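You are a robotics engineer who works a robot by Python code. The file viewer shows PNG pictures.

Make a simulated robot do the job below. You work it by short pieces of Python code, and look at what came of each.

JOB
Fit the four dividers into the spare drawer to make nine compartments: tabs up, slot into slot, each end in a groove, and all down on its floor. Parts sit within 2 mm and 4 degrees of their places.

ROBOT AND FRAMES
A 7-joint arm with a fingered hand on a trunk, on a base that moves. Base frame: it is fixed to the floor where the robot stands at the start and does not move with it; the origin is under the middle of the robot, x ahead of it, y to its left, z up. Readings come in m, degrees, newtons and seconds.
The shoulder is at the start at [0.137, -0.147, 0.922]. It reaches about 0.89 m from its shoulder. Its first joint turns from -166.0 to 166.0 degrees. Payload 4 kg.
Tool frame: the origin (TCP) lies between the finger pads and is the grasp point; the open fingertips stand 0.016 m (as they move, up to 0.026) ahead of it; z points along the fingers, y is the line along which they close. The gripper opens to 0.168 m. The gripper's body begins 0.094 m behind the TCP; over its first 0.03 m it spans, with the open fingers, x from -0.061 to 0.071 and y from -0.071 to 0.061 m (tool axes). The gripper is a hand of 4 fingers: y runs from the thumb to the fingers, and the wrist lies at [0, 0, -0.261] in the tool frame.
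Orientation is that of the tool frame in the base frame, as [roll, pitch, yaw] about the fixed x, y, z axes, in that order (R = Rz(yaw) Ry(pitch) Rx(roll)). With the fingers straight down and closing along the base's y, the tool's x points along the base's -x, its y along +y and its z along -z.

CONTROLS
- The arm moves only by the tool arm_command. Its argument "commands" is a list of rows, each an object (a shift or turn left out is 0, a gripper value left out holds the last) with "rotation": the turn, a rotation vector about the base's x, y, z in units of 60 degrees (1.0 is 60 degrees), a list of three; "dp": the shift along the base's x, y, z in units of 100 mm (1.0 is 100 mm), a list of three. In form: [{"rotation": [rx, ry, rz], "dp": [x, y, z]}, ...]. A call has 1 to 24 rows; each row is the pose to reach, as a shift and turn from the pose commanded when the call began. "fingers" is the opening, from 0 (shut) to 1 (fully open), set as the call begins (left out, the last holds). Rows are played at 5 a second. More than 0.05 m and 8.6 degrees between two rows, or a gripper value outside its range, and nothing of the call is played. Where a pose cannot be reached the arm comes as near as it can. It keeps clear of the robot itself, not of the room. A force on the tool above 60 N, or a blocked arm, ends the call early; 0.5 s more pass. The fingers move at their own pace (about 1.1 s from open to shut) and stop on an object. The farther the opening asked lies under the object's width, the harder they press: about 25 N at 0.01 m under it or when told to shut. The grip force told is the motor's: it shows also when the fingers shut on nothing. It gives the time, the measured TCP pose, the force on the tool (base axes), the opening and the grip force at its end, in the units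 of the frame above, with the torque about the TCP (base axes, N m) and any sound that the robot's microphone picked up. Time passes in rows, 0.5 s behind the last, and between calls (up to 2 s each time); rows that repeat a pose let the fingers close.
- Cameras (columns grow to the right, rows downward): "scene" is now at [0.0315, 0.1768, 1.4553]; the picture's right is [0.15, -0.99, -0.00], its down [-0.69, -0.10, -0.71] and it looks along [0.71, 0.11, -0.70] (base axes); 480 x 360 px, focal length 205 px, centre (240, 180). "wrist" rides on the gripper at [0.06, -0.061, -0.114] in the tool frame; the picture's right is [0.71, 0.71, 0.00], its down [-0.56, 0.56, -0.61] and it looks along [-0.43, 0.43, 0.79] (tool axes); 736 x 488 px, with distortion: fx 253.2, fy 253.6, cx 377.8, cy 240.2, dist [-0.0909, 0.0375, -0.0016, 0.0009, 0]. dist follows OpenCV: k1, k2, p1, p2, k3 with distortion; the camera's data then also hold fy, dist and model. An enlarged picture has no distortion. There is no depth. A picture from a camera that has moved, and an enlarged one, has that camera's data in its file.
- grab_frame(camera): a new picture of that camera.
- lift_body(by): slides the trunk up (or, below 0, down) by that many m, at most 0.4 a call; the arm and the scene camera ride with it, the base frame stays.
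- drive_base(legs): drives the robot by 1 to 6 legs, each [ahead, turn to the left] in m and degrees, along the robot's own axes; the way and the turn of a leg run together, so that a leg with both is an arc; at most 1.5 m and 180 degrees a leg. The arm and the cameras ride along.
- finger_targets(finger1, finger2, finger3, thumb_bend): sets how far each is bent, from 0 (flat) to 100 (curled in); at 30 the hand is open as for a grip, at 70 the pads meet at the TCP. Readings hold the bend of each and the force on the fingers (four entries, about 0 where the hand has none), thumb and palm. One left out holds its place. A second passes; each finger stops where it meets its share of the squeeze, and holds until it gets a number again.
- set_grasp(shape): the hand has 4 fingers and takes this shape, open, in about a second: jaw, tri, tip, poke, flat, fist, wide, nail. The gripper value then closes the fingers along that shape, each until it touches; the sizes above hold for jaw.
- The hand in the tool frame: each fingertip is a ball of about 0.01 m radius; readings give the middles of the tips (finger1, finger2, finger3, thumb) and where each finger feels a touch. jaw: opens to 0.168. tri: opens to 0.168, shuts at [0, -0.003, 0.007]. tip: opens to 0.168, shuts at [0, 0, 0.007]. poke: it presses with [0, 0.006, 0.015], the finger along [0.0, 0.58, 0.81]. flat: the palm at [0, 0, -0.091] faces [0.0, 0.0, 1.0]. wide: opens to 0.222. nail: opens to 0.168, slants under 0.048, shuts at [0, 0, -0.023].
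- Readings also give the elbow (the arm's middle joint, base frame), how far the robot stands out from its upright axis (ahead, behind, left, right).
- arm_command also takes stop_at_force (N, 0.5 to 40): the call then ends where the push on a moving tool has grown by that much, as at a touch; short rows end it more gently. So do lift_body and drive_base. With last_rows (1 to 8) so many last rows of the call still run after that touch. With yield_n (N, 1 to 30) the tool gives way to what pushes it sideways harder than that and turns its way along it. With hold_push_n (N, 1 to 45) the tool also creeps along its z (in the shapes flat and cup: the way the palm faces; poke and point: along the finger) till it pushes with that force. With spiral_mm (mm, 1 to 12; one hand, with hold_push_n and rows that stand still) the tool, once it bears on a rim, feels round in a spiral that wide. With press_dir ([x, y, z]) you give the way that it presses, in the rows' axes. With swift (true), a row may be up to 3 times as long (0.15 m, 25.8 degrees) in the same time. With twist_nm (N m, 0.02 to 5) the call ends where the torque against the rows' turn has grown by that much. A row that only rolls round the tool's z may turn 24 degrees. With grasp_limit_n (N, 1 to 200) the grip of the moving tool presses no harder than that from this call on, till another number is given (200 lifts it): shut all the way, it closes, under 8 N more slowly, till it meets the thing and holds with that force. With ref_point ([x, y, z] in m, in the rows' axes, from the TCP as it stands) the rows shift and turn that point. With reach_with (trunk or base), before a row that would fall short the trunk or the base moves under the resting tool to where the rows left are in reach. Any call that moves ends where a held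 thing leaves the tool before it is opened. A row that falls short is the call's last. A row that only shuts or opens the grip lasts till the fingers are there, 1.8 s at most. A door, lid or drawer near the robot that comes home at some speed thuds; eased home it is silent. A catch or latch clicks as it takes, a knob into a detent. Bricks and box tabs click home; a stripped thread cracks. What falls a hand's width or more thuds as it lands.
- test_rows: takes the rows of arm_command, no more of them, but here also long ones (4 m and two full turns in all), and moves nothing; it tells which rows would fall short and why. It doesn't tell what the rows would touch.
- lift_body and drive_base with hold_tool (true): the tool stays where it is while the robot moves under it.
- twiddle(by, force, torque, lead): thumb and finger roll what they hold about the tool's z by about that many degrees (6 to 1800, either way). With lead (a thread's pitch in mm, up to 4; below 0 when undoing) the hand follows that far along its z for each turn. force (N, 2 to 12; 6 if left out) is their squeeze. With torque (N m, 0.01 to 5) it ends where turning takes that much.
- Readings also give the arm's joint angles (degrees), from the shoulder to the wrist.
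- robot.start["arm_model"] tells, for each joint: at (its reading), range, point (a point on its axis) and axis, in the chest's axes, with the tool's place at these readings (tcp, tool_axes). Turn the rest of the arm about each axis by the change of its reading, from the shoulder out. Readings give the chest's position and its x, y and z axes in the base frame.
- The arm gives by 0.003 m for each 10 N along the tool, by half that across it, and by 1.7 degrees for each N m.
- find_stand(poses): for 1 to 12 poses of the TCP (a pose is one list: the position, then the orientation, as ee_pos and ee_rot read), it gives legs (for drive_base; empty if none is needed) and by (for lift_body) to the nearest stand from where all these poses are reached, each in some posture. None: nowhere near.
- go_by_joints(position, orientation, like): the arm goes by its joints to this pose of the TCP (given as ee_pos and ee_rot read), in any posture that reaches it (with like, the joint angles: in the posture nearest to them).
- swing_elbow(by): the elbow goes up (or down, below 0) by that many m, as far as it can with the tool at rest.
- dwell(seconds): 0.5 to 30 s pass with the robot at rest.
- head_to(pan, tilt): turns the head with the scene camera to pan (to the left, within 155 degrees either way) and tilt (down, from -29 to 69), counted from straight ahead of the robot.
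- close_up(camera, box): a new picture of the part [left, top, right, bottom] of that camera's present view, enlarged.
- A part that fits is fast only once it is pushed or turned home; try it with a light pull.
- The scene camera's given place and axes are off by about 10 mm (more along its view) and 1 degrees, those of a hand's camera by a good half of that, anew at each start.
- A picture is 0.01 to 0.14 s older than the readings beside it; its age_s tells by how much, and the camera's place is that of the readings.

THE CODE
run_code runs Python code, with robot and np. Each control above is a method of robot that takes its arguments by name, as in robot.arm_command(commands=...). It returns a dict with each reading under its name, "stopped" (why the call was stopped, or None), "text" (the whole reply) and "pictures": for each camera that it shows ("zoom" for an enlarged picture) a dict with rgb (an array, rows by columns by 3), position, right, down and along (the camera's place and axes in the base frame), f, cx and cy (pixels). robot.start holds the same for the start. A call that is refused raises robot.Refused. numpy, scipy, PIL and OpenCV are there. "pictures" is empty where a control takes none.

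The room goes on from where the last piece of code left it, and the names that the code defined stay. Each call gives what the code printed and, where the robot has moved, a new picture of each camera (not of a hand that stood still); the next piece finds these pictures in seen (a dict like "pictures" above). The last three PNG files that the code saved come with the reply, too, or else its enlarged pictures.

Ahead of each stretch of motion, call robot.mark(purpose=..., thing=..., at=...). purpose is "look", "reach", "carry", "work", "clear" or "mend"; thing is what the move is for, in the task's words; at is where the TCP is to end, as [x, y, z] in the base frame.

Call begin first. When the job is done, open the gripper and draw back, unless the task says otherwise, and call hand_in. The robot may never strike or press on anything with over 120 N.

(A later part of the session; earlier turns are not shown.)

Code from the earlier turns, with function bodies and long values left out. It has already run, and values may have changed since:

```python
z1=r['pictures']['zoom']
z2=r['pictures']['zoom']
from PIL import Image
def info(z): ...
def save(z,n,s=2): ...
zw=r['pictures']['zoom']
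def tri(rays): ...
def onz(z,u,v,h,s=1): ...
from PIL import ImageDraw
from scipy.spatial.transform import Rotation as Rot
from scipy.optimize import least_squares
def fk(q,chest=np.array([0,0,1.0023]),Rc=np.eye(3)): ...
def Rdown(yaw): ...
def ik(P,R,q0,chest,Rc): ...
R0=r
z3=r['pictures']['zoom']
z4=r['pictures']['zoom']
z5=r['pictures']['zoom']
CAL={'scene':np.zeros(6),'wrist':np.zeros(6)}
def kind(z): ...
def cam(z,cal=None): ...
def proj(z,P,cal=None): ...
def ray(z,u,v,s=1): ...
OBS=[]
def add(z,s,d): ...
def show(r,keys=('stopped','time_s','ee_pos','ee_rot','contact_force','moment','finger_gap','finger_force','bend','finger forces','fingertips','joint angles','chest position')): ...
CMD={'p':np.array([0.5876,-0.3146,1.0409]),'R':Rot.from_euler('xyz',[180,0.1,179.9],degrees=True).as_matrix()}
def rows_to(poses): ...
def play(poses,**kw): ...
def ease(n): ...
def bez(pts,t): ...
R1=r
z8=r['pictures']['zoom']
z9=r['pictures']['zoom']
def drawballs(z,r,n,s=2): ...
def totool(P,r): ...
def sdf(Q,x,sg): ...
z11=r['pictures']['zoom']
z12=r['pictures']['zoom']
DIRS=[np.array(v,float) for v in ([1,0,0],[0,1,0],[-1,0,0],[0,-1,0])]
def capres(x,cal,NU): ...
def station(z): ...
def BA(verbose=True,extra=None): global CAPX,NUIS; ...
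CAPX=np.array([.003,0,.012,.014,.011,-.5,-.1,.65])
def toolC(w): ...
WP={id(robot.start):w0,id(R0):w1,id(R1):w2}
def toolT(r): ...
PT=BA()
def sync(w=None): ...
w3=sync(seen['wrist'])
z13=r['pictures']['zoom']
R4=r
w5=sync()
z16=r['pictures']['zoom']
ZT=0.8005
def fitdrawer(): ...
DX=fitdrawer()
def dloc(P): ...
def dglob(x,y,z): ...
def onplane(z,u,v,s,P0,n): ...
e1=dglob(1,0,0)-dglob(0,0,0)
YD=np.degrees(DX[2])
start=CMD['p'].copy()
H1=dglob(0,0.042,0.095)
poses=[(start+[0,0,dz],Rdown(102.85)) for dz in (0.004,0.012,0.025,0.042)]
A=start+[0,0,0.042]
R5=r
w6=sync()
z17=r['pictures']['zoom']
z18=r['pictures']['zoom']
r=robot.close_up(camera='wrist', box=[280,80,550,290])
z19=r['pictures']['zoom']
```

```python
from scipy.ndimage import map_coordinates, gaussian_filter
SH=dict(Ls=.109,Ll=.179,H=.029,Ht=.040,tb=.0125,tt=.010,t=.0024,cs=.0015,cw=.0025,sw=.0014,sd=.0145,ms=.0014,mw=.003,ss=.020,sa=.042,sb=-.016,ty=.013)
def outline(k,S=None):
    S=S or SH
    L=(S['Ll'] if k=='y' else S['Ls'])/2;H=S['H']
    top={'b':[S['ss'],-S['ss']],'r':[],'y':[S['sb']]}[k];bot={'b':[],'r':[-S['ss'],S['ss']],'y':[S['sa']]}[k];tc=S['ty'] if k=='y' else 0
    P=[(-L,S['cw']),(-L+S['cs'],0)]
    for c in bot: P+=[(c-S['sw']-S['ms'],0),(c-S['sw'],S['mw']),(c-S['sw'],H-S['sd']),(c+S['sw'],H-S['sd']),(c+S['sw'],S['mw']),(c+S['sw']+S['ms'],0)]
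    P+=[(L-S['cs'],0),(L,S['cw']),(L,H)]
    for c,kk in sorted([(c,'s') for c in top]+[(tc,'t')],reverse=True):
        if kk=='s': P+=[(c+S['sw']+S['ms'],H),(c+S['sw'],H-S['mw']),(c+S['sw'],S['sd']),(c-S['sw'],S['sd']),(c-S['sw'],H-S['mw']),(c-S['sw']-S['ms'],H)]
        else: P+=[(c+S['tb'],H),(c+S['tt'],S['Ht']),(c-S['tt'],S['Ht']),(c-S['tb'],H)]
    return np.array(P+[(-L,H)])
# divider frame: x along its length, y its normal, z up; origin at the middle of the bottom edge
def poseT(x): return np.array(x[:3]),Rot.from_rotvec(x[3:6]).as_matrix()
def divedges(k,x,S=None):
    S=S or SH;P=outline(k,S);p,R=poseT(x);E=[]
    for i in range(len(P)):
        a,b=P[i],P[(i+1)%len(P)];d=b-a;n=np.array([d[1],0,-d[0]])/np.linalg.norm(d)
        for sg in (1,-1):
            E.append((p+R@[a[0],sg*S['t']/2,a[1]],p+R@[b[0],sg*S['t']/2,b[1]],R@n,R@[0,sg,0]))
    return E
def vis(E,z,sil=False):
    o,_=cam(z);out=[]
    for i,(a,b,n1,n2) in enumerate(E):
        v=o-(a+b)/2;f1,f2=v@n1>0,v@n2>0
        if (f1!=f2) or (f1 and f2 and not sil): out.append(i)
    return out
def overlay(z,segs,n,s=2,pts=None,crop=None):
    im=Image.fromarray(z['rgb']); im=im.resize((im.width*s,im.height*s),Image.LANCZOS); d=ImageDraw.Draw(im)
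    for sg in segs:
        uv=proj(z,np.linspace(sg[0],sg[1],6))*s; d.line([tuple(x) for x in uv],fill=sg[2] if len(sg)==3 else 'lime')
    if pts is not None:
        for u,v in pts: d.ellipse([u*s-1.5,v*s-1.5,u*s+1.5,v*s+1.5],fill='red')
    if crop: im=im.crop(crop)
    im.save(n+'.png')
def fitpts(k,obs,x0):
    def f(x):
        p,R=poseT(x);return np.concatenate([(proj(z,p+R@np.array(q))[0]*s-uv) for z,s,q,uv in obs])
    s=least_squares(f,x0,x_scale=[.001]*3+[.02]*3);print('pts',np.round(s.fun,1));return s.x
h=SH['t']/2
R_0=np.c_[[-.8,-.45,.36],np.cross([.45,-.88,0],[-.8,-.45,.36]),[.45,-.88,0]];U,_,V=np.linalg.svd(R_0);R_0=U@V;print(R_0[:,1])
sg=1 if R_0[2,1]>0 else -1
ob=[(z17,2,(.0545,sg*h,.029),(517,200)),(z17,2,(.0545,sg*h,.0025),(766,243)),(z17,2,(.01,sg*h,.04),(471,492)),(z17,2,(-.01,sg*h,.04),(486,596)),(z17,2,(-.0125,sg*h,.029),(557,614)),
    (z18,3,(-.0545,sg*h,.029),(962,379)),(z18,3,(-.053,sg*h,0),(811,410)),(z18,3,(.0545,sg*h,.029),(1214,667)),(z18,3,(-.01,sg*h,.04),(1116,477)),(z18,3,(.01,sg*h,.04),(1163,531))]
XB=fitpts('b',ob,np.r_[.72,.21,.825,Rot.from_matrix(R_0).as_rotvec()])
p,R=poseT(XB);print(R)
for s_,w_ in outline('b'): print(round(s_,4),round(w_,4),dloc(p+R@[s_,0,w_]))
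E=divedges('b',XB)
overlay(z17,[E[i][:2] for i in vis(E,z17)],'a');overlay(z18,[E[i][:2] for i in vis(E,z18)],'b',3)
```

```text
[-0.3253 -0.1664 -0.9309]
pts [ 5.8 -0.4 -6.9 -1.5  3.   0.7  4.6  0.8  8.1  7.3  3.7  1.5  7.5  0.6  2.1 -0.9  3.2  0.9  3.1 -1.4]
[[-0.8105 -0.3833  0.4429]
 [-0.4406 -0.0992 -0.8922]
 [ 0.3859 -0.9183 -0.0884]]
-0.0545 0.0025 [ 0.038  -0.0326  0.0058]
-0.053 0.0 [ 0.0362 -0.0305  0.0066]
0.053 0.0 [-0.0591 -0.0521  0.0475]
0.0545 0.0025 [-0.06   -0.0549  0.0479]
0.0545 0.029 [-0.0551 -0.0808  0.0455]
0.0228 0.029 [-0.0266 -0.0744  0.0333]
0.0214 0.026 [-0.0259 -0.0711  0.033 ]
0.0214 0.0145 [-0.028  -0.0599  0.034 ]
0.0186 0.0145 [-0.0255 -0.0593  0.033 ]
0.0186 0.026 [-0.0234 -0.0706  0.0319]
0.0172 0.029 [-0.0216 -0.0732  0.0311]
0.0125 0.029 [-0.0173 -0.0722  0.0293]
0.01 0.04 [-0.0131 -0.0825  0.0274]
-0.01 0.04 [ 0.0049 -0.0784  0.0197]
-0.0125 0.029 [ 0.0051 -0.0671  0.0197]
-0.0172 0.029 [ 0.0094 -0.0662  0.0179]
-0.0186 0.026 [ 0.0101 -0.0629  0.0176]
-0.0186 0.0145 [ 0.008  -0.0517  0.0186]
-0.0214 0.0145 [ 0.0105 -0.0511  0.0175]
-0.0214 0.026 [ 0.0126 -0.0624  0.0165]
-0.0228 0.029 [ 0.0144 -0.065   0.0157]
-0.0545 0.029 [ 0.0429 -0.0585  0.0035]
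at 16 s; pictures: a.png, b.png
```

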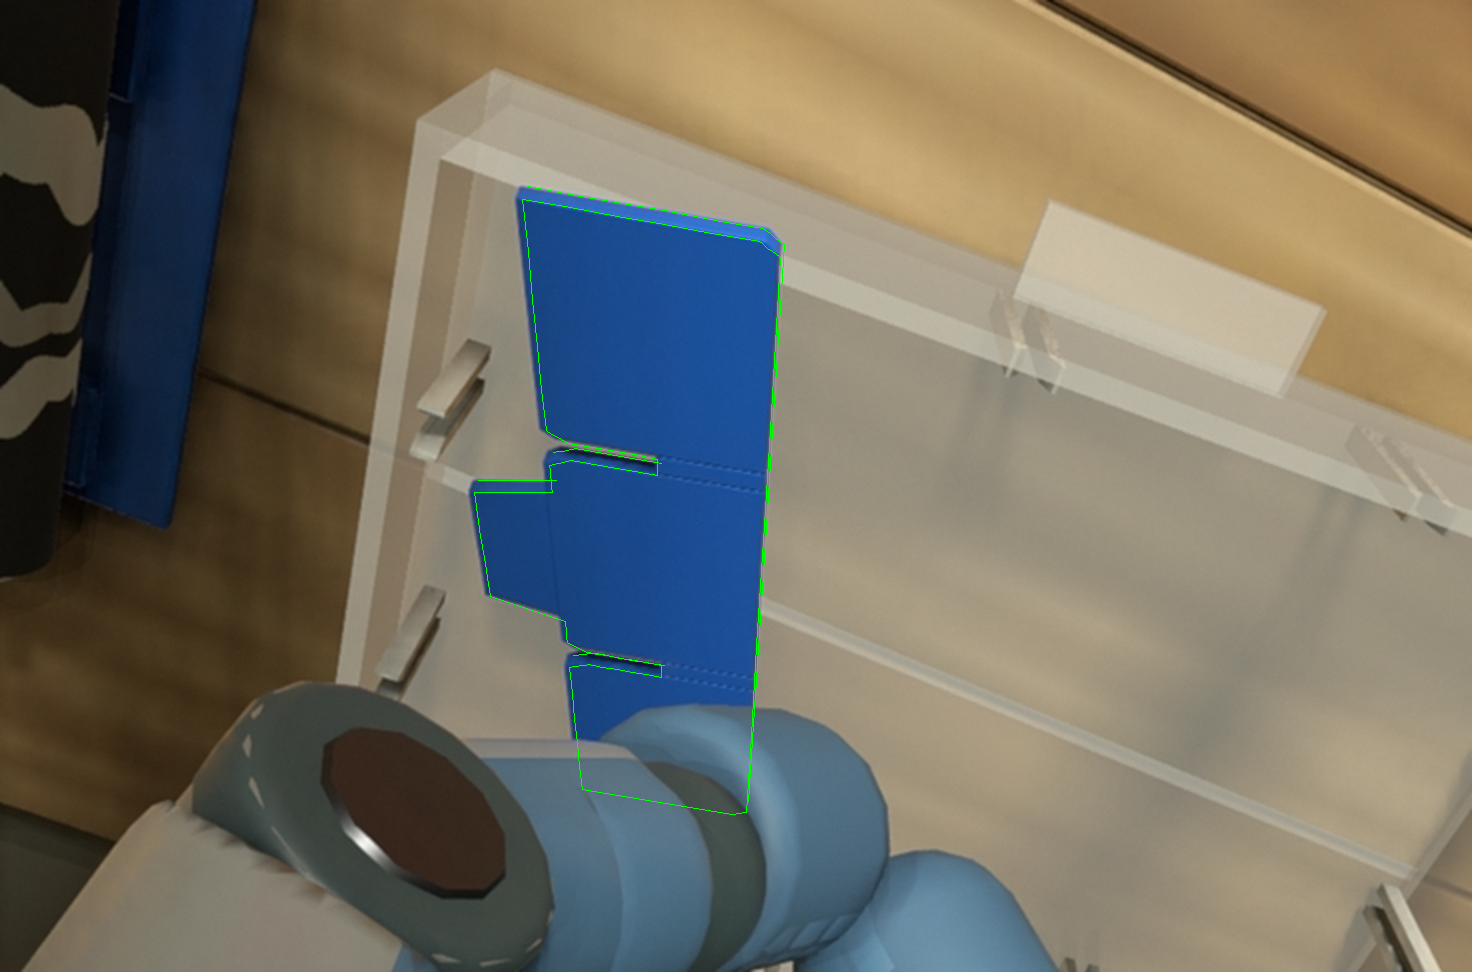

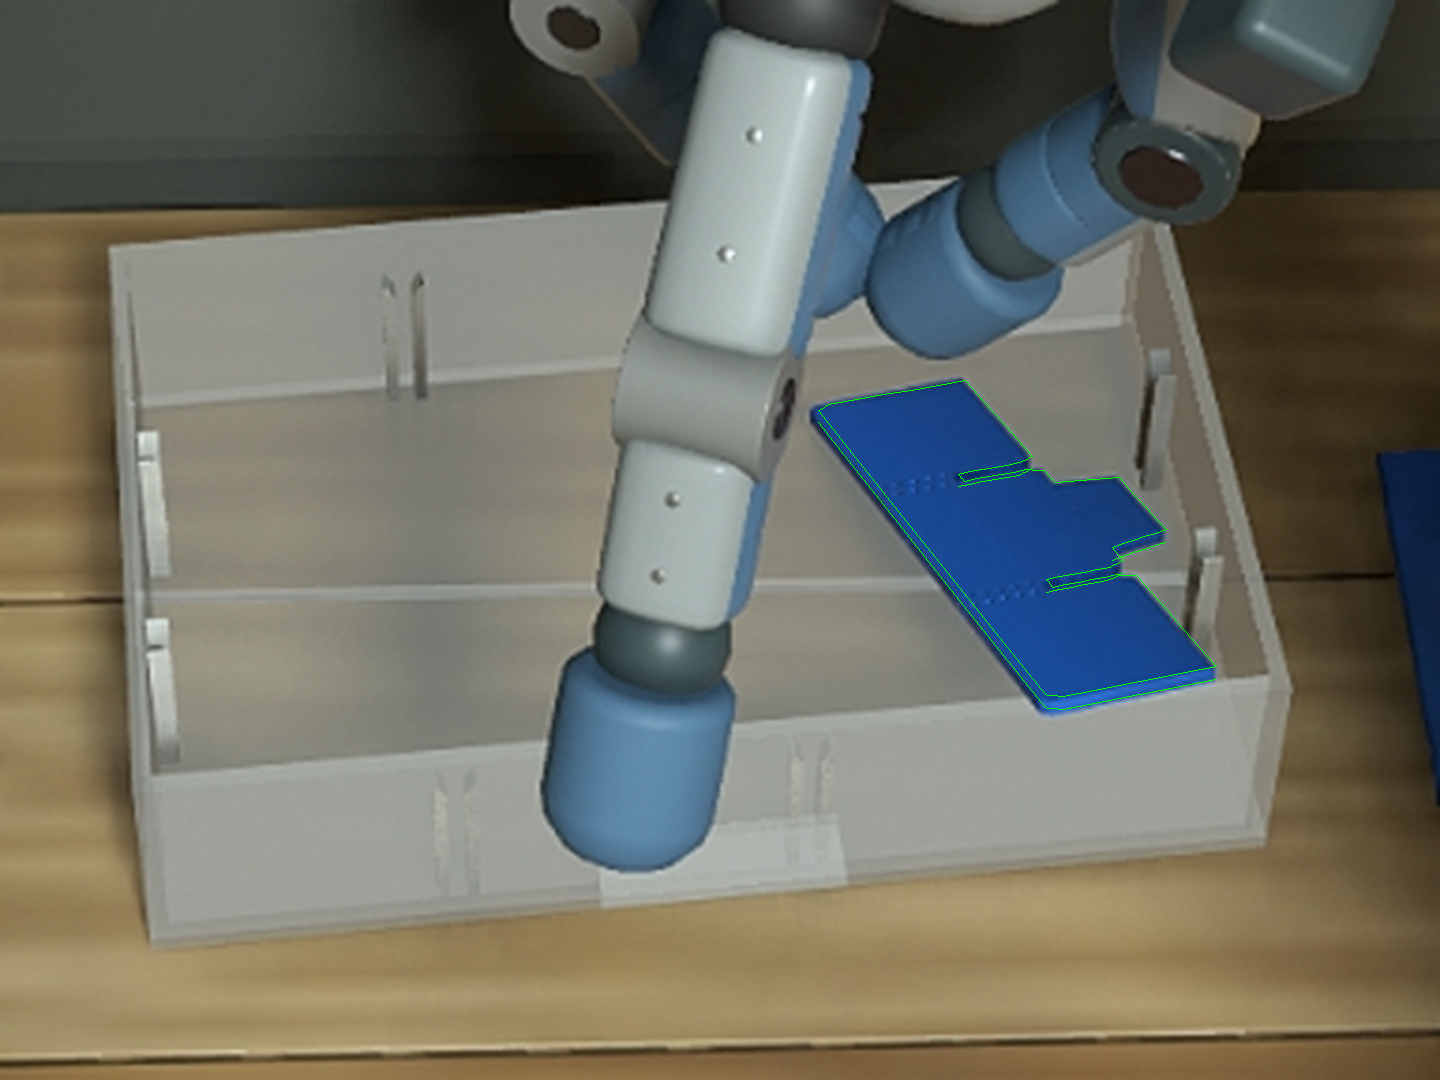

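```python
DS=dict(L=.1858,W=.1165,H=.043,tw=.003,tf=.003,rd=.004,rh=.0335,ri=.0016,ro=.0034,rc=.004,g1=.042,g2=-.016,gs=.020,zt=.8005)
def dredges(x,D=None,ribs=True):
    D=D or DS;a=x[2];R=np.array([[np.cos(a),-np.sin(a),0],[np.sin(a),np.cos(a),0],[0,0,1]]);p=np.array([x[0],x[1],D['zt']]);E=[]
    def box(w,l,z): 
        c=[(w,l),(w,-l),(-w,-l),(-w,l)];return [((*c[i],z),(*c[(i+1)%4],z)) for i in range(4)]
    w,l=D['W']/2,D['L']/2;wi,li=w-D['tw'],l-D['tw']
    E+=box(w,l,D['H'])+box(wi,li,D['H'])+box(w,l,0)+[((u,v,0),(u,v,D['H'])) for u,v in [(w,l),(w,-l),(-w,-l),(-w,l)]]+box(wi,li,D['tf'])
    if ribs:
      for ax,sg,g in [(0,s,g) for s in (1,-1) for g in (D['g1'],D['g2'])]+[(1,s,g) for s in (1,-1) for g in (D['gs'],-D['gs'])]:
        w0=(wi,li)[ax]
        def Q(d,u,z): return (sg*(w0-d),g+u,z) if ax==0 else (g+u,sg*(w0-d),z)
        for q in (1,-1):
            E+=[(Q(D['rd'],q*D['ri'],D['tf']),Q(D['rd'],q*D['ri'],D['rh']-D['rc'])),(Q(D['rd'],q*D['ro'],D['tf']),Q(D['rd'],q*D['ro'],D['rh'])),
                (Q(0,q*D['ro'],D['rh']),Q(D['rd'],q*D['ro'],D['rh'])),(Q(D['rd'],q*D['ri'],D['rh']-D['rc']),Q(D['rd'],q*D['ro'],D['rh'])),(Q(0,q*D['ro'],D['tf']),Q(0,q*D['ro'],D['rh']))]
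    return [(p+R@np.array(u),p+R@np.array(v)) for u,v in E]
def fingers(r,w=None):
    p,R=toolC(w) if w is not None else toolT(r);out=[]
    for e,t in zip(DIRS,r['fingertips']):
        t=np.array(t);rr,zz=t@e,t[2];b=np.array([.045,-.1]);d=np.array([rr,zz])-b;D=min(np.linalg.norm(d),.1184);u=d/np.linalg.norm(d)
        a=(.061**2-.0575**2+D*D)/(2*D);k=b+a*u+np.sqrt(max(.061**2-a*a,0))*np.array([u[1],-u[0]])
        ax=np.array([rr,zz])-k;ax/=np.linalg.norm(ax);c=np.array([rr,zz])+.0032*np.array([ax[1],-ax[0]])
        T=lambda q:p+R@(e*q[0]+[0,0,q[1]])
        out+=[(T(b),T(k),.015),(T(k),T(c),.0135)]
    out.append((p+R@[0,0,-.15],p+R@[0,0,-.14],.06))
    return out
def occluded(z,P,caps,m=.0015):
    o,_=cam(z);bad=np.zeros(len(P),bool);d=P-o;L=np.linalg.norm(d,axis=1);d=d/L[:,None]
    for a,b,rad in caps:
        C=np.linspace(a,b,25)-o;t=d@C.T;dist=np.sqrt(np.maximum((C*C).sum(1)[None]-t*t,0))
        bad|=((dist<rad+m)&(t>0)&(t<L[:,None]+rad*.5)).any(1)
    return bad
def measure(z,segs,idx,rng=4,caps=(),step=5,thr=2.0,extra=None):
    if '_g' not in z: z['_g']=[gaussian_filter(z['rgb'][...,c].astype(float),0.8) for c in range(3)]
    Hh,Ww=z['rgb'].shape[:2];M=[];off=np.arange(-rng-1,rng+1.01,.25)
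    for i in idx:
        a,b=segs[i][:2];uv=proj(z,[a,b]);Lp=np.linalg.norm(uv[1]-uv[0])
        if Lp<7: continue
        n=int(min(max(Lp/step,2),40));ts=np.linspace(min(3/Lp,.3),1-min(3/Lp,.3),n);P=a+np.outer(ts,b-a);q=proj(z,P)
        e=(uv[1]-uv[0])/Lp;nn=np.array([-e[1],e[0]]);ok=~occluded(z,P,caps)&(q[:,0]>rng+3)&(q[:,0]<Ww-rng-3)&(q[:,1]>rng+3)&(q[:,1]<Hh-rng-3)
        if extra: ok&=extra(P,q)
        for t,c in zip(ts[ok],q[ok]):
            S=c[None,None]+off[:,None,None]*nn+np.array([-1.5,0,1.5])[None,:,None]*e
            I=np.stack([map_coordinates(g,[S[...,1]-.5,S[...,0]-.5],order=1).mean(1) for g in z['_g']],1)
            G=np.linalg.norm(I[4:]-I[:-4],axis=1);oo=off[2:-2]
            pk=[j for j in range(1,len(G)-1) if G[j]>=G[j-1] and G[j]>G[j+1] and G[j]>thr]
            if not pk: continue
            j=max(pk,key=lambda j:np.sqrt(G[j])*np.exp(-.5*(oo[j]/(rng*.7))**2));m=np.abs(oo-oo[j])<=1.01;wv=np.maximum(G[m]-.6*G[j],0)
            M.append((i,t,*(c+nn*(oo[m]@wv/wv.sum())),*nn))
    return np.array(M).reshape(-1,6)
def eres(z,segs,M,cal=None,nu=None):
    if len(M)==0: return np.zeros(0)
    A=np.array([s[0] for s in segs]);B=np.array([s[1] for s in segs]);i=M[:,0].astype(int);P=A[i]+(B[i]-A[i])*M[:,1:2]
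    if nu is not None: o=np.array(z['position']);P=(P-o-nu[:3])@Rot.from_rotvec(nu[3:]).as_matrix()+o
    return ((proj(z,P,cal)-M[:,2:4])*M[:,4:6]).sum(1)
E=dredges(DX)
overlay(z19,E,'a');overlay(z17,E,'b');overlay(z3,E,'c',3)
```

```text
at 16 s; pictures: a.png, b.png, c.png
```

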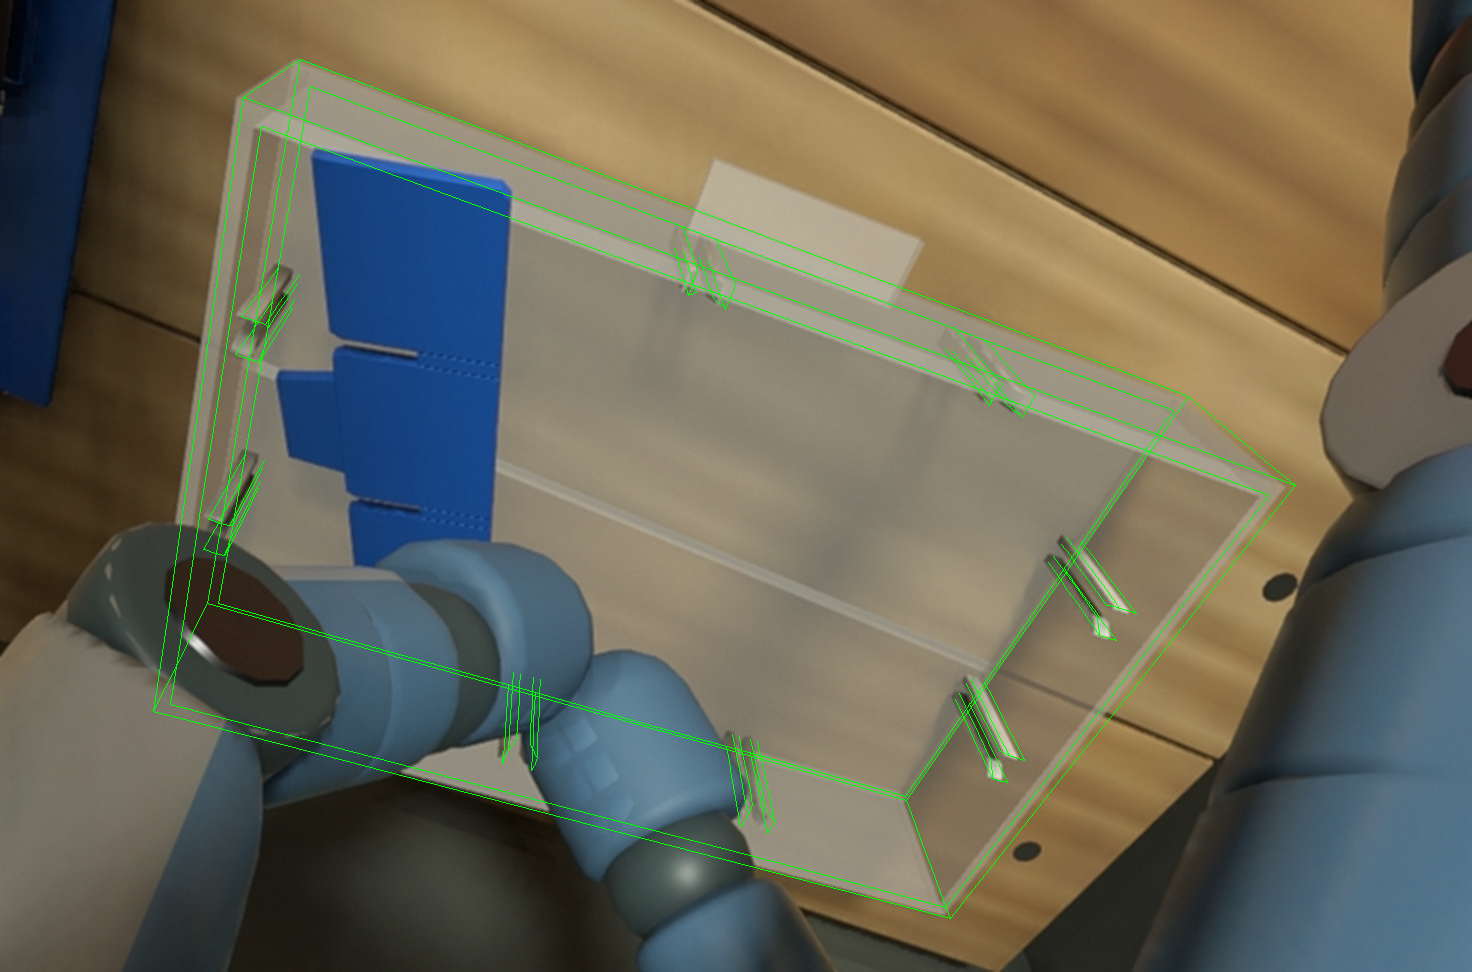

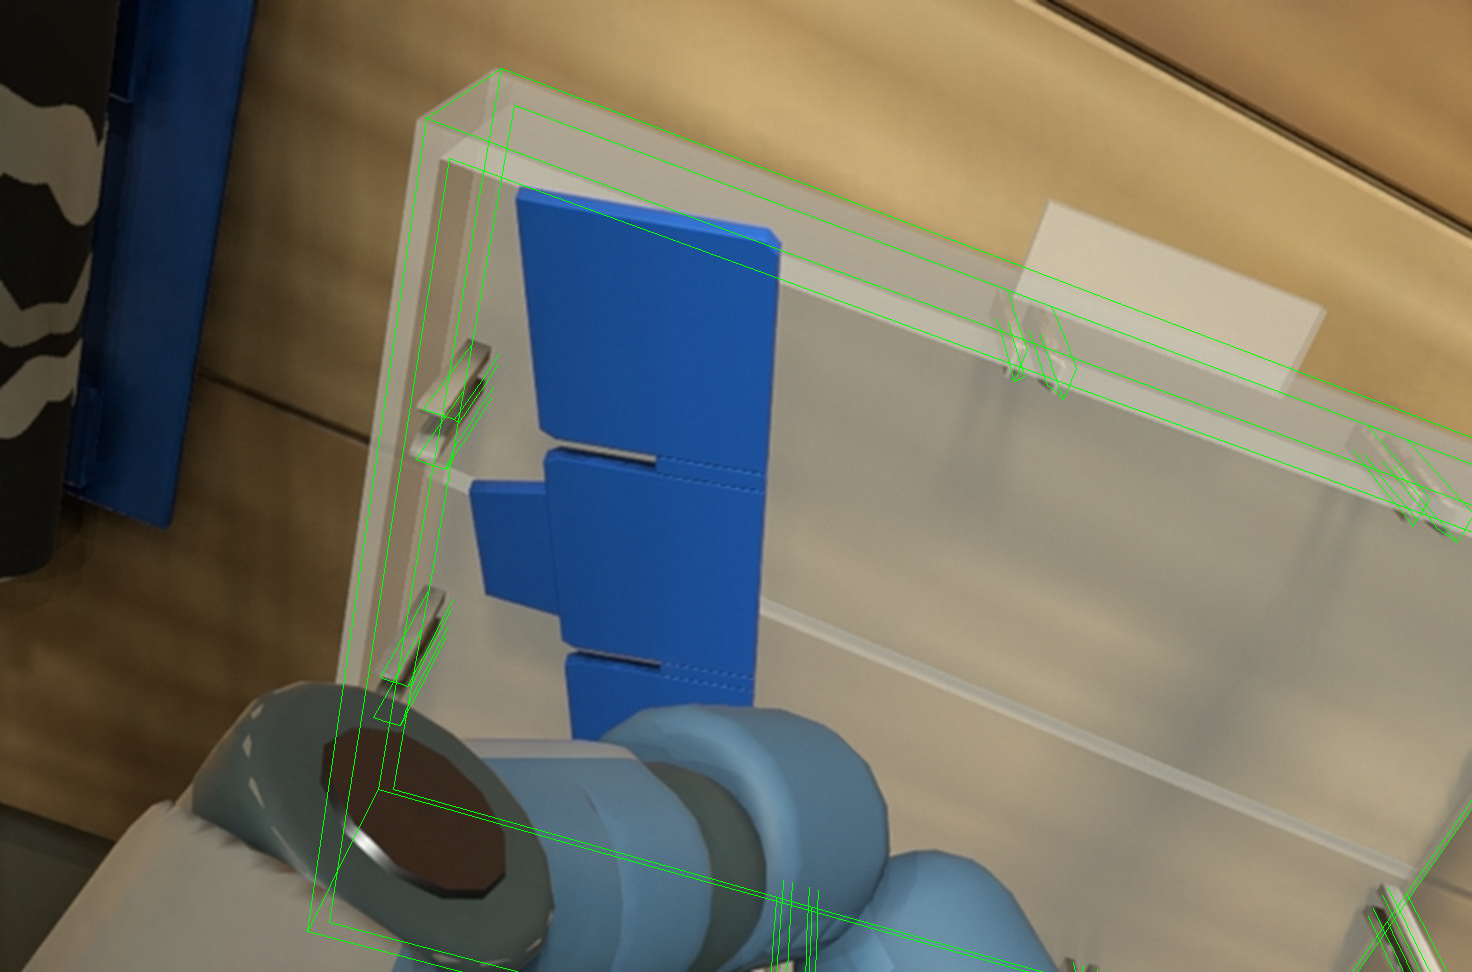

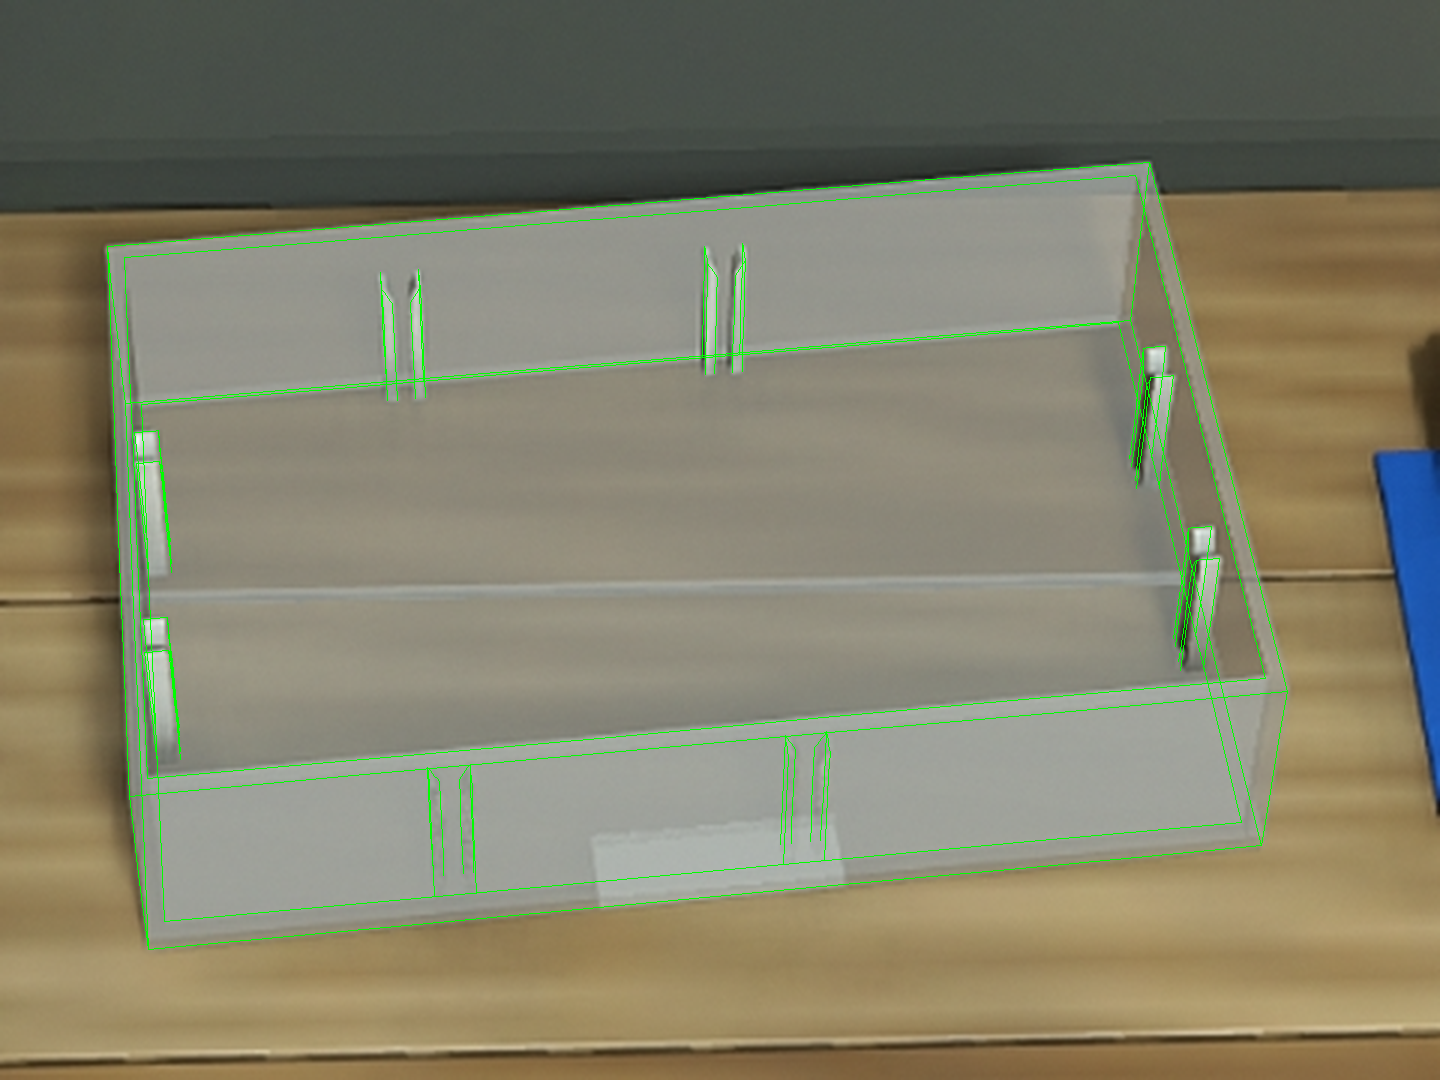

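```python
import time
def upright(c,yaw): return np.r_[c,Rot.from_euler('z',yaw,degrees=True).as_rotvec()]
def fromPT(a,b,flip=False):
    A,B=PT[a],PT[b];e=(A-B);yaw=np.degrees(np.arctan2(e[1],e[0]));n=np.array([e[1],-e[0],0]);n/=np.linalg.norm(n)
    c=(A+B)/2+n*.0012;c[2]=.8042;return upright(c,yaw+(180 if flip else 0))
SH.update(H=.030,Ht=.041,sd=.015)
OBJ={'b0':('b',fromPT('bTL','bTR')),'r0':('r',fromPT('rTL','rTR')),'a0':('y',fromPT('aTL','aTR')),'c0':('y',fromPT('cTL','cTR',True)),'b1':('b',XB.copy()),'d0':('d',np.r_[DX[:3],0,0,0])}
F1=fingers(R1);F2=fingers(R2);F5=fingers(R5);F0=fingers(robot.start);F00=fingers(R0)
RK=['b0','r0','a0','c0']
PICS=[(z2,RK,()),(z4,RK,()),(z5,RK,F00),(zw,RK,F0),(z8,RK,F1),(z9,RK,F1),(z12,RK,F1),(z1,['d0'],()),(z3,['d0'],()),(z18,['d0','b1'],F5),(z17,['d0','b1'],F5),(z19,['d0','b1'],F5),(z11,['d0'],F1)]
def segsof(k,x,S=None,D=None): return dredges(x,D) if k=='d' else divedges(k,x,S)
def inpoly(Q,P):
    x,y=Q[:,0:1],Q[:,1:2];a,b=P,np.roll(P,-1,0);c=((a[:,1]>y)!=(b[:,1]>y))&(x<(b[:,0]-a[:,0])*(y-a[:,1])/(b[:,1]-a[:,1]+1e-12)+a[:,0]);return c.sum(1)%2==1
def hidden(z,P,others):
    o,_=cam(z);bad=np.zeros(len(P),bool)
    for k,x in others:
        if k=='d': continue
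        p,R=poseT(x);oo=(o-p)@R;PP=(P-p)@R
        for yy in (-.002,0,.002):
            t=(yy-oo[1])/(PP[:,1]-oo[1]);Q=oo+(PP-oo)*t[:,None]
            for du,dv in ((0,0),(.001,.001),(-.001,.001)): bad|=(t>0)&(t<.999)&inpoly(Q[:,[0,2]]-[du,dv],outline(k))
    return bad
def meas_obj(z,name,objs,caps,rng,rack=False,OB=None):
    OB=OB or OBJ;k,x=OB[name];E=segsof(k,x);oth=[OB[n] for n in objs if n!=name];sc=kind(z)=='scene' or z['f']/np.linalg.norm(np.array(z['position'])-np.r_[x[:2],.83])<2200
    if k=='d':
        idx=list(range(16)) if sc else list(range(16))+[20+i for i in range(80) if i%5 in (0,1,2)]
        if kind(z)=='scene': idx=[0,1,3,6,10,13,14,15]+[20+i for i in range(80) if i%5==2 and i>=40]
        return measure(z,E,idx,rng,caps,step=10,thr=1.2,extra=lambda P,q:~hidden(z,P,oth))
    p,R=poseT(x)
    def ex(P,q):
        L=(P-p)@R;ok=~hidden(z,P,oth)
        if rack: ok&=(L[:,2]>.019)|((np.abs(L[:,0])>.075)&(name[0]=='a'))
        return ok
    idx=vis(E,z,sil=sc);Pn=outline(k)
    if sc: idx=[i for i in idx if not(abs(Pn[i//2][0]-Pn[(i//2+1)%len(Pn)][0])<.003 and abs(Pn[i//2][0])<.05 and max(Pn[i//2][1],Pn[(i//2+1)%len(Pn)][1])<.035)]
    return measure(z,E,idx,rng,caps,step=8,extra=ex)
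SK=['Ls','Ll','H','Ht','tb','tt','t','cs','cw','sw','sd','ms','mw','ss','sa','sb','ty'];DK=['L','W','H','tw','rd','rh','ri','ro','g1','g2','gs','zt']
def GA(rng,free_shape=True):
    global CAPX,NUIS
    MS=[(z,n,meas_obj(z,n,objs,caps,rng*(1.5 if kind(z)=='wrist' else .8),rack=n in RK)) for z,objs,caps in PICS for n in objs]
    names=list(OBJ);st=sorted({station(z) for z,_,_ in PICS}|{station(o[1]) for o in OBS});si={k:i for i,k in enumerate(st)};ns=len(st)
    far=[n for n in PT if n[0] in 'egl' or n[:2] in ('pB','pl','cv')];fo=[(far.index(n),z,u,v,s) for n,z,u,v,s in OBS if n in far]
    S0=np.array([SH[k] for k in SK]);D0=np.array([DS[k] for k in DK])
    x0=np.r_[CAL['scene'],CAL['wrist'],CAPX,S0,D0,np.concatenate([OBJ[n][1] for n in names]),np.concatenate([NUIS.get(k,np.zeros(6)) for k in st]),np.concatenate([PT[n] for n in far])]
    a=20;b=a+len(SK);c=b+len(DK);d=c+6*len(names);e=d+6*ns;cache={}
    def f(x):
        cal={'scene':x[:6],'wrist':x[6:12]};S=dict(SH,**dict(zip(SK,x[a:b])));D=dict(DS,**dict(zip(DK,x[b:c])));X=x[c:d].reshape(-1,6);nu=x[d:e].reshape(-1,6);P=x[e:].reshape(-1,3);sg={}
        for i,n in enumerate(names):
            key=(n,X[i].tobytes(),(x[b:c] if n[0]=='d' else x[a:b]).tobytes())
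            if key not in cache: cache[key]=segsof(OBJ[n][0],X[i],S,D)
            sg[n]=cache[key]
        res=[eres(z,sg[n],M,cal,nu[si[station(z)]])/1.0 for z,n,M in MS]
        for i,z,u,v,s in fo:
            n_=nu[si[station(z)]];o=np.array(z['position']);res.append((proj(z,(P[i]-o-n_[:3])@Rot.from_rotvec(n_[3:]).as_matrix()+o,cal)[0]-(u,v))*s/1.5)
        res+=[x[:3]/.008,x[3:6]/.012,x[6:9]/.004,x[9:12]/.007,nu[:,:3].ravel()/.0003,nu[:,3:].ravel()/.0007,(x[a:b]-S0)/.001,(x[b:c]-D0)/.001]
        res.append(capres(x[12:20],cal,lambda z:nu[si[station(z)]][:3])*1.5)
        for i,n in enumerate(names):
            if n[0]=='d': res.append(X[i][3:]/.001)
            if n in RK: res.append([poseT(X[i])[1][2,0]/.0005,(X[i][2]-X[0][2])/.0001])
        return np.concatenate(res)
    s=least_squares(f,x0,loss='cauchy',f_scale=1.0,x_scale='jac',max_nfev=8);x=s.x
    CAL['scene']=x[:6].copy();CAL['wrist']=x[6:12].copy();CAPX=x[12:20];SH.update(zip(SK,x[a:b]));DS.update(zip(DK,x[b:c]))
    for i,n in enumerate(names): OBJ[n]=(OBJ[n][0],x[c+6*i:c+6*i+6].copy())
    NUIS={k:x[d+6*i:d+6*i+6] for k,i in si.items()}
    for i,n in enumerate(far): PT[n]=x[e+3*i:e+3*i+3]
    print('med',[(n,len(M),round(float(np.median(np.abs(eres(z,segsof(*OBJ[n]),M,None,NUIS[station(z)])))),2)) for z,n,M in MS if len(M)])
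    return MS
t0=time.time();MS=GA(4);print(time.time()-t0)
MS=GA(2.5)
print(CAL,CAPX);print({k:round(v*1000,2) for k,v in SH.items()});print({k:round(v*1000,2) for k,v in DS.items()})
for k,v in NUIS.items(): print(k[0],np.array(k[1:]),v)
for n in OBJ: print(n,OBJ[n][1][:3],Rot.from_rotvec(OBJ[n][1][3:]).as_euler('xyz',degrees=True))
```

```text
med [('b0', 30, 0.21), ('r0', 28, 0.32), ('a0', 52, 0.18), ('c0', 45, 0.17), ('b0', 30, 0.28), ('r0', 30, 0.52), ('a0', 56, 0.24), ('c0', 50, 0.14), ('b0', 96, 0.66), ('r0', 80, 0.6), ('a0', 156, 0.75), ('c0', 103, 0.59), ('b0', 21, 0.33), ('r0', 23, 0.39), ('a0', 42, 0.19), ('c0', 35, 0.27), ('b0', 39, 0.27), ('r0', 21, 0.14), ('a0', 58, 0.24), ('c0', 81, 0.18), ('b0', 74, 0.3), ('r0', 76, 0.26), ('a0', 150, 0.39), ('c0', 52, 0.46), ('b0', 17, 0.2), ('r0', 13, 0.38), ('a0', 25, 0.18), ('c0', 38, 0.2), ('d0', 152, 0.24), ('d0', 175, 0.23), ('d0', 136, 0.24), ('b1', 39, 0.92), ('d0', 232, 0.54), ('b1', 157, 0.58), ('d0', 375, 0.75), ('b1', 120, 0.45), ('d0', 53, 2.13)]
30.89087986946106
med [('b0', 30, 0.21), ('r0', 29, 0.11), ('a0', 54, 0.18), ('c0', 45, 0.14), ('b0', 30, 0.15), ('r0', 30, 0.21), ('a0', 54, 0.12), ('c0', 50, 0.1), ('b0', 96, 0.27), ('r0', 79, 0.26), ('a0', 156, 0.31), ('c0', 102, 0.15), ('b0', 23, 0.25), ('r0', 24, 0.35), ('a0', 42, 0.15), ('c0', 35, 0.14), ('b0', 40, 0.18), ('r0', 21, 0.09), ('a0', 58, 0.15), ('c0', 81, 0.19), ('b0', 76, 0.2), ('r0', 76, 0.17), ('a0', 155, 0.27), ('c0', 51, 0.69), ('b0', 17, 0.2), ('r0', 13, 0.15), ('a0', 25, 0.13), ('c0', 39, 0.1), ('d0', 140, 0.1), ('d0', 171, 0.13), ('d0', 133, 0.16), ('b1', 40, 0.91), ('d0', 226, 0.42), ('b1', 157, 0.33), ('d0', 354, 0.52), ('b1', 121, 0.31), ('d0', 53, 0.3)]
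{'scene': array([-0.0082, -0.0043,  0.0094,  0.005 , -0.0042, -0.0115]), 'wrist': array([ 0.0017,  0.001 , -0.0006, -0.0002, -0.0085,  0.0016])} [ 0.0034 -0.0025  0.0122  0.0156  0.0099 -0.5194 -0.291   0.6053]
{'Ls': np.float64(109.22), 'Ll': np.float64(179.38), 'H': np.float64(29.56), 'Ht': np.float64(40.5), 'tb': np.float64(11.99), 'tt': np.float64(9.97), 't': np.float64(2.42), 'cs': np.float64(1.38), 'cw': np.float64(1.74), 'sw': np.float64(1.3), 'sd': np.float64(14.46), 'ms': np.float64(1.22), 'mw': np.float64(3.42), 'ss': np.float64(20.0), 'sa': np.float64(42.0), 'sb': np.float64(-16.06), 'ty': np.float64(13.05)}
{'L': np.float64(186.1), 'W': np.float64(115.78), 'H': np.float64(44.01), 'tw': np.float64(2.95), 'tf': 3.0, 'rd': np.float64(3.56), 'rh': np.float64(33.84), 'ri': np.float64(1.8), 'ro': np.float64(3.27), 'rc': 4.0, 'g1': np.float64(42.34), 'g2': np.float64(-16.62), 'gs': np.float64(19.93), 'zt': np.float64(800.91)}
scene [0.0315 0.1768 1.4553] [-0.0001 -0.      0.0002 -0.0003 -0.0006 -0.0002]
scene [0.2288 0.177  1.4555] [ 0.      0.0003 -0.0004 -0.0008 -0.0008 -0.0003]
scene [0.229  0.1784 1.4556] [ 0.0001 -0.0001  0.     -0.0004 -0.0002 -0.0006]
scene [0.2296 0.1768 1.4553] [ 0.     -0.0001  0.     -0.0007 -0.0003  0.0005]
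wrist [ 0.3279 -0.3739  1.1546] [ 0.     -0.0003  0.     -0.0002 -0.0005 -0.0003]
wrist [ 0.5259 -0.3749  1.155 ] [-0.0006  0.0008 -0.0004  0.0001 -0.0025 -0.0016]
wrist [0.6488 0.1735 1.0284] [ 0.      0.0001 -0.0004  0.0007  0.0014  0.0007]
wrist [0.6712 0.008  1.0075] [-0.      0.0001  0.0005 -0.0044  0.0005  0.0001]
b0 [ 0.7452 -0.0368  0.8053] [  0.0551   0.0008 102.9954]
r0 [ 0.8118 -0.0216  0.805 ] [ -0.1659  -0.0022 102.9008]
a0 [ 0.7783 -0.0294  0.8053] [  0.3264  -0.005  102.9588]
c0 [ 0.7116 -0.0446  0.8053] [ -0.8785   0.0037 -77.0423]
b1 [0.726  0.2126 0.8277] [ -95.374   -23.2477 -151.4218]
d0 [0.7259 0.2551 0.2739] [ 0.  0. -0.]
at 16 s; pictures: none, as the robot has not moved
```

```python
def fitobj(pics,k,x0,rngs=(8,5,3,2),prior=None,verbose=True,others=(),minw=None):
    x=np.array(x0,float)
    for rng in rngs:
        OB={'o':(k,x)};OB.update({'q%d'%i:o for i,o in enumerate(others)})
        MS=[(z,meas_obj(z,'o',list(OB),caps,rng*(1.5 if kind(z)=='wrist' else .7),rack=bool(minw),OB=OB)) for z,caps in pics]
        def f(y):
            E=segsof(k,y);res=[eres(z,E,M)*(1 if kind(z)=='wrist' else .7) for z,M in MS]
            if k=='d': res.append(y[3:]*1000)
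            res.append((y-x0)/np.array([.01]*3+[.2]*3))
            if prior: res.append(prior(y))
            return np.concatenate(res)
        s=least_squares(f,x,loss='cauchy',f_scale=max(rng/4,.6),x_scale=[.001]*3+[.02]*3);x=s.x
    if verbose: print('fit',k,[(len(M),round(float(np.median(np.abs(eres(z,segsof(k,x),M)))),2)) for z,M in MS if len(M)],'sd',np.sqrt(np.diag(np.linalg.pinv(s.jac.T@s.jac))))
    return x
def showfit(z,objs,n,s=None):
    sg=[]
    for k,x in objs:
        E=segsof(k,x);sg+=[(e[0],e[1],'red') for e in E[:8]+[E[20+i] for i in range(80) if i%5 in (0,2,3)]] if k=='d' else [E[i][:2] for i in vis(E,z)]
    overlay(z,sg,n,s or (3 if kind(z)=='scene' else 2))
def intool(x,w):
    p,R=toolC(w);q,Q=poseT(x);return (q-p)@R,R.T@Q
for z,r_,w_ in ((z13,R2,w3),(z16,R4,w5)):
    x=fitobj([(z,fingers(r_))],'b',OBJ['b0'][1],rngs=(10,6,3,2),minw=True);q,Q=intool(x,w_)
    print(x[:3],Rot.from_rotvec(x[3:]).as_euler('xyz',degrees=True),'tab top in tool',q+Q@[0,0,SH['Ht']])
showfit(z16,[('b',x)],'a')
DX=np.r_[OBJ['d0'][1][:3]];ZT=DS['zt'];XB=OBJ['b1'][1];p,R=poseT(XB)
for s_,w_ in outline('b')[[0,1,2,3,4,12,13,-1]]: print(round(s_,4),round(w_,4),dloc(p+R@[s_,0,w_]))
print([dloc(PT[n]) for n in ('gBL','gBR','pBR','pBL')])
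```

```text
fit b [(128, 0.32)] sd [0.0003 0.0003 0.0005 0.0105 0.0075 0.0037]
[ 0.7463 -0.0393  0.8074] [ -0.5458   2.793  101.4916] tab top in tool [-0.0001 -0.0007 -0.0005]
fit b [(80, 0.15)] sd [0.0005 0.0006 0.0008 0.0292 0.0145 0.0108]
[ 0.7464 -0.0378  0.8069] [ -1.9479  -0.277  102.8614] tab top in tool [-0.0008 -0.0011  0.    ]
-0.0546 0.0017 [ 0.0378 -0.0314  0.0051]
-0.0532 0.0 [ 0.0362 -0.03    0.0058]
0.0532 0.0 [-0.0591 -0.0518  0.0479]
0.0546 0.0017 [-0.06   -0.0538  0.0482]
0.0546 0.0296 [-0.0549 -0.081   0.0459]
0.01 0.0405 [-0.0129 -0.0826  0.0273]
-0.01 0.0405 [ 0.005  -0.0785  0.0194]
-0.0546 0.0296 [ 0.043  -0.0587  0.0027]
[array([ 0.0475, -0.7843,  0.1245]), array([ 0.0342, -0.9212,  0.1254]), array([ 0.033 , -0.9428,  0.1084]), array([ 0.0761, -0.5302,  0.1016])]
at 16 s; pictures: a.png
```

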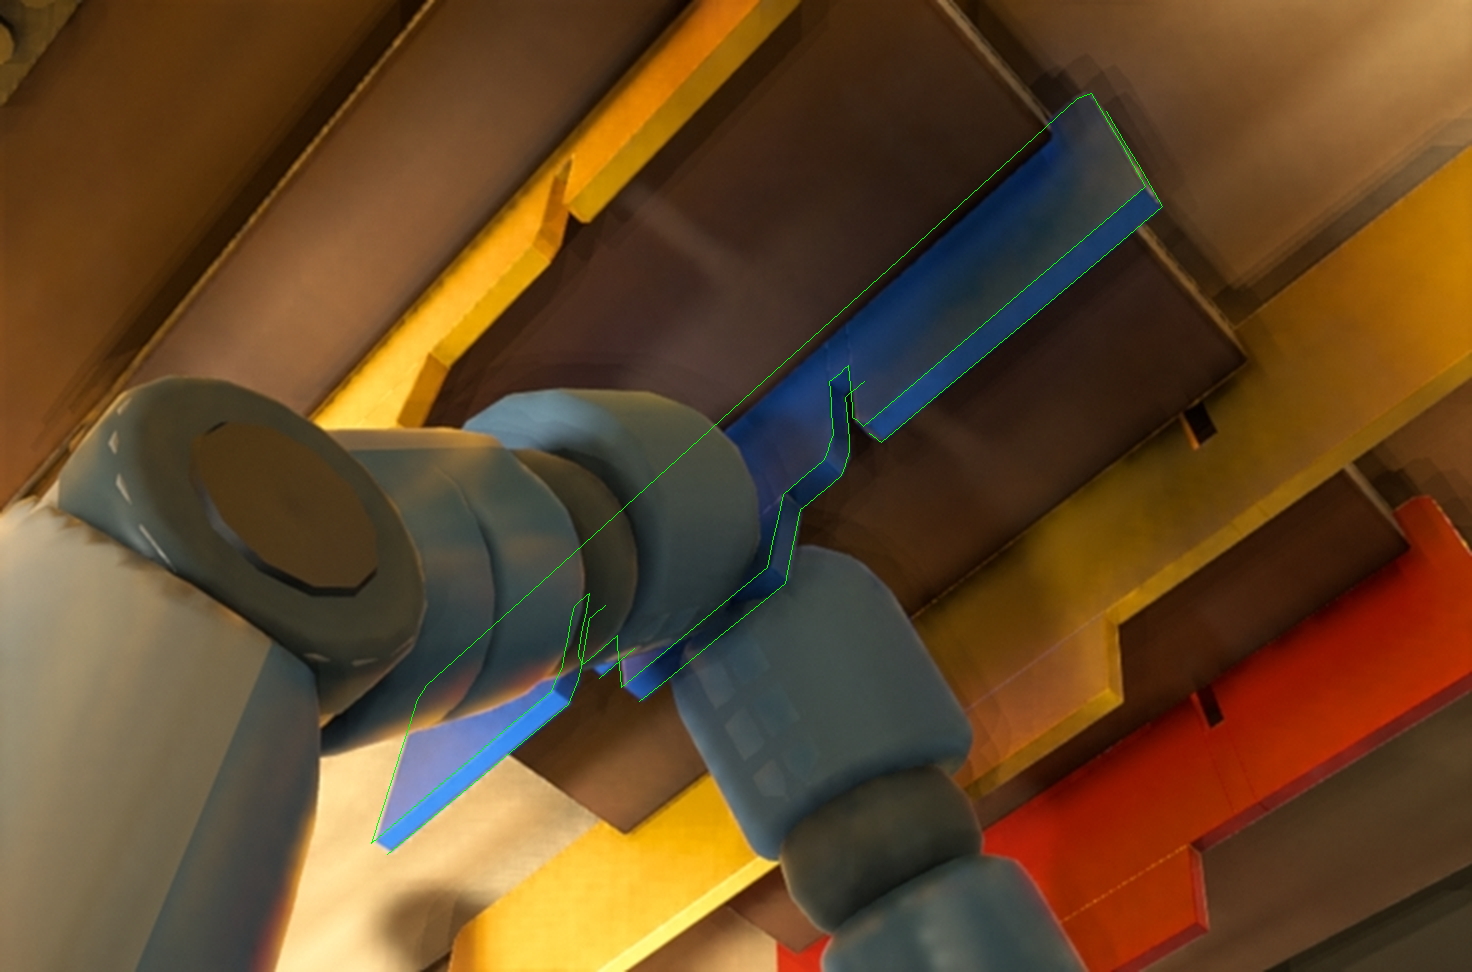

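```python
r=robot.close_up(camera='scene', box=[228,224,300,278]); z20=r['pictures']['zoom']; save(z20,'a',3)
r=robot.close_up(camera='wrist', box=[420,0,600,120]); z21=r['pictures']['zoom']; save(z21,'b',2)
def link(rr,zz):
    b=np.array([.045,-.1]);d=np.array([rr,zz])-b;D=min(np.linalg.norm(d),.1184);u=d/np.linalg.norm(d)
    a=(.061**2-.0575**2+D*D)/(2*D);k=b+a*u+np.sqrt(max(.061**2-a*a,0))*np.array([u[1],-u[0]])
    return np.degrees(np.arctan2(*(k-b))),np.degrees(np.arctan2(*(np.array([rr,zz])-k))),k
for b_,t in [(14,(.1136,-.0053)),(30,(.093,.007)),(49,(.0522,.0136)),(66,(.0194,.0072)),(67,(.0163,.0068)),(71,(.0078,.0055))]: print(b_,link(*t))
```

```text
14 (np.float64(44.96444657986109), np.float64(26.31852643998553), array([ 0.0881, -0.0568]))
30 (np.float64(32.17071188289018), np.float64(15.660062243272163), array([ 0.0775, -0.0484]))
49 (np.float64(19.28624896605173), np.float64(-13.013166529206407), array([ 0.0651, -0.0424]))
66 (np.float64(7.463029303867409), np.float64(-35.662525919823366), array([ 0.0529, -0.0395]))
67 (np.float64(5.370594431237635), np.float64(-36.75718107417159), array([ 0.0507, -0.0393]))
71 (np.float64(-0.743928123381236), np.float64(-39.285320043003736), array([ 0.0442, -0.039 ]))
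at 16 s; pictures: a.png, b.png
```

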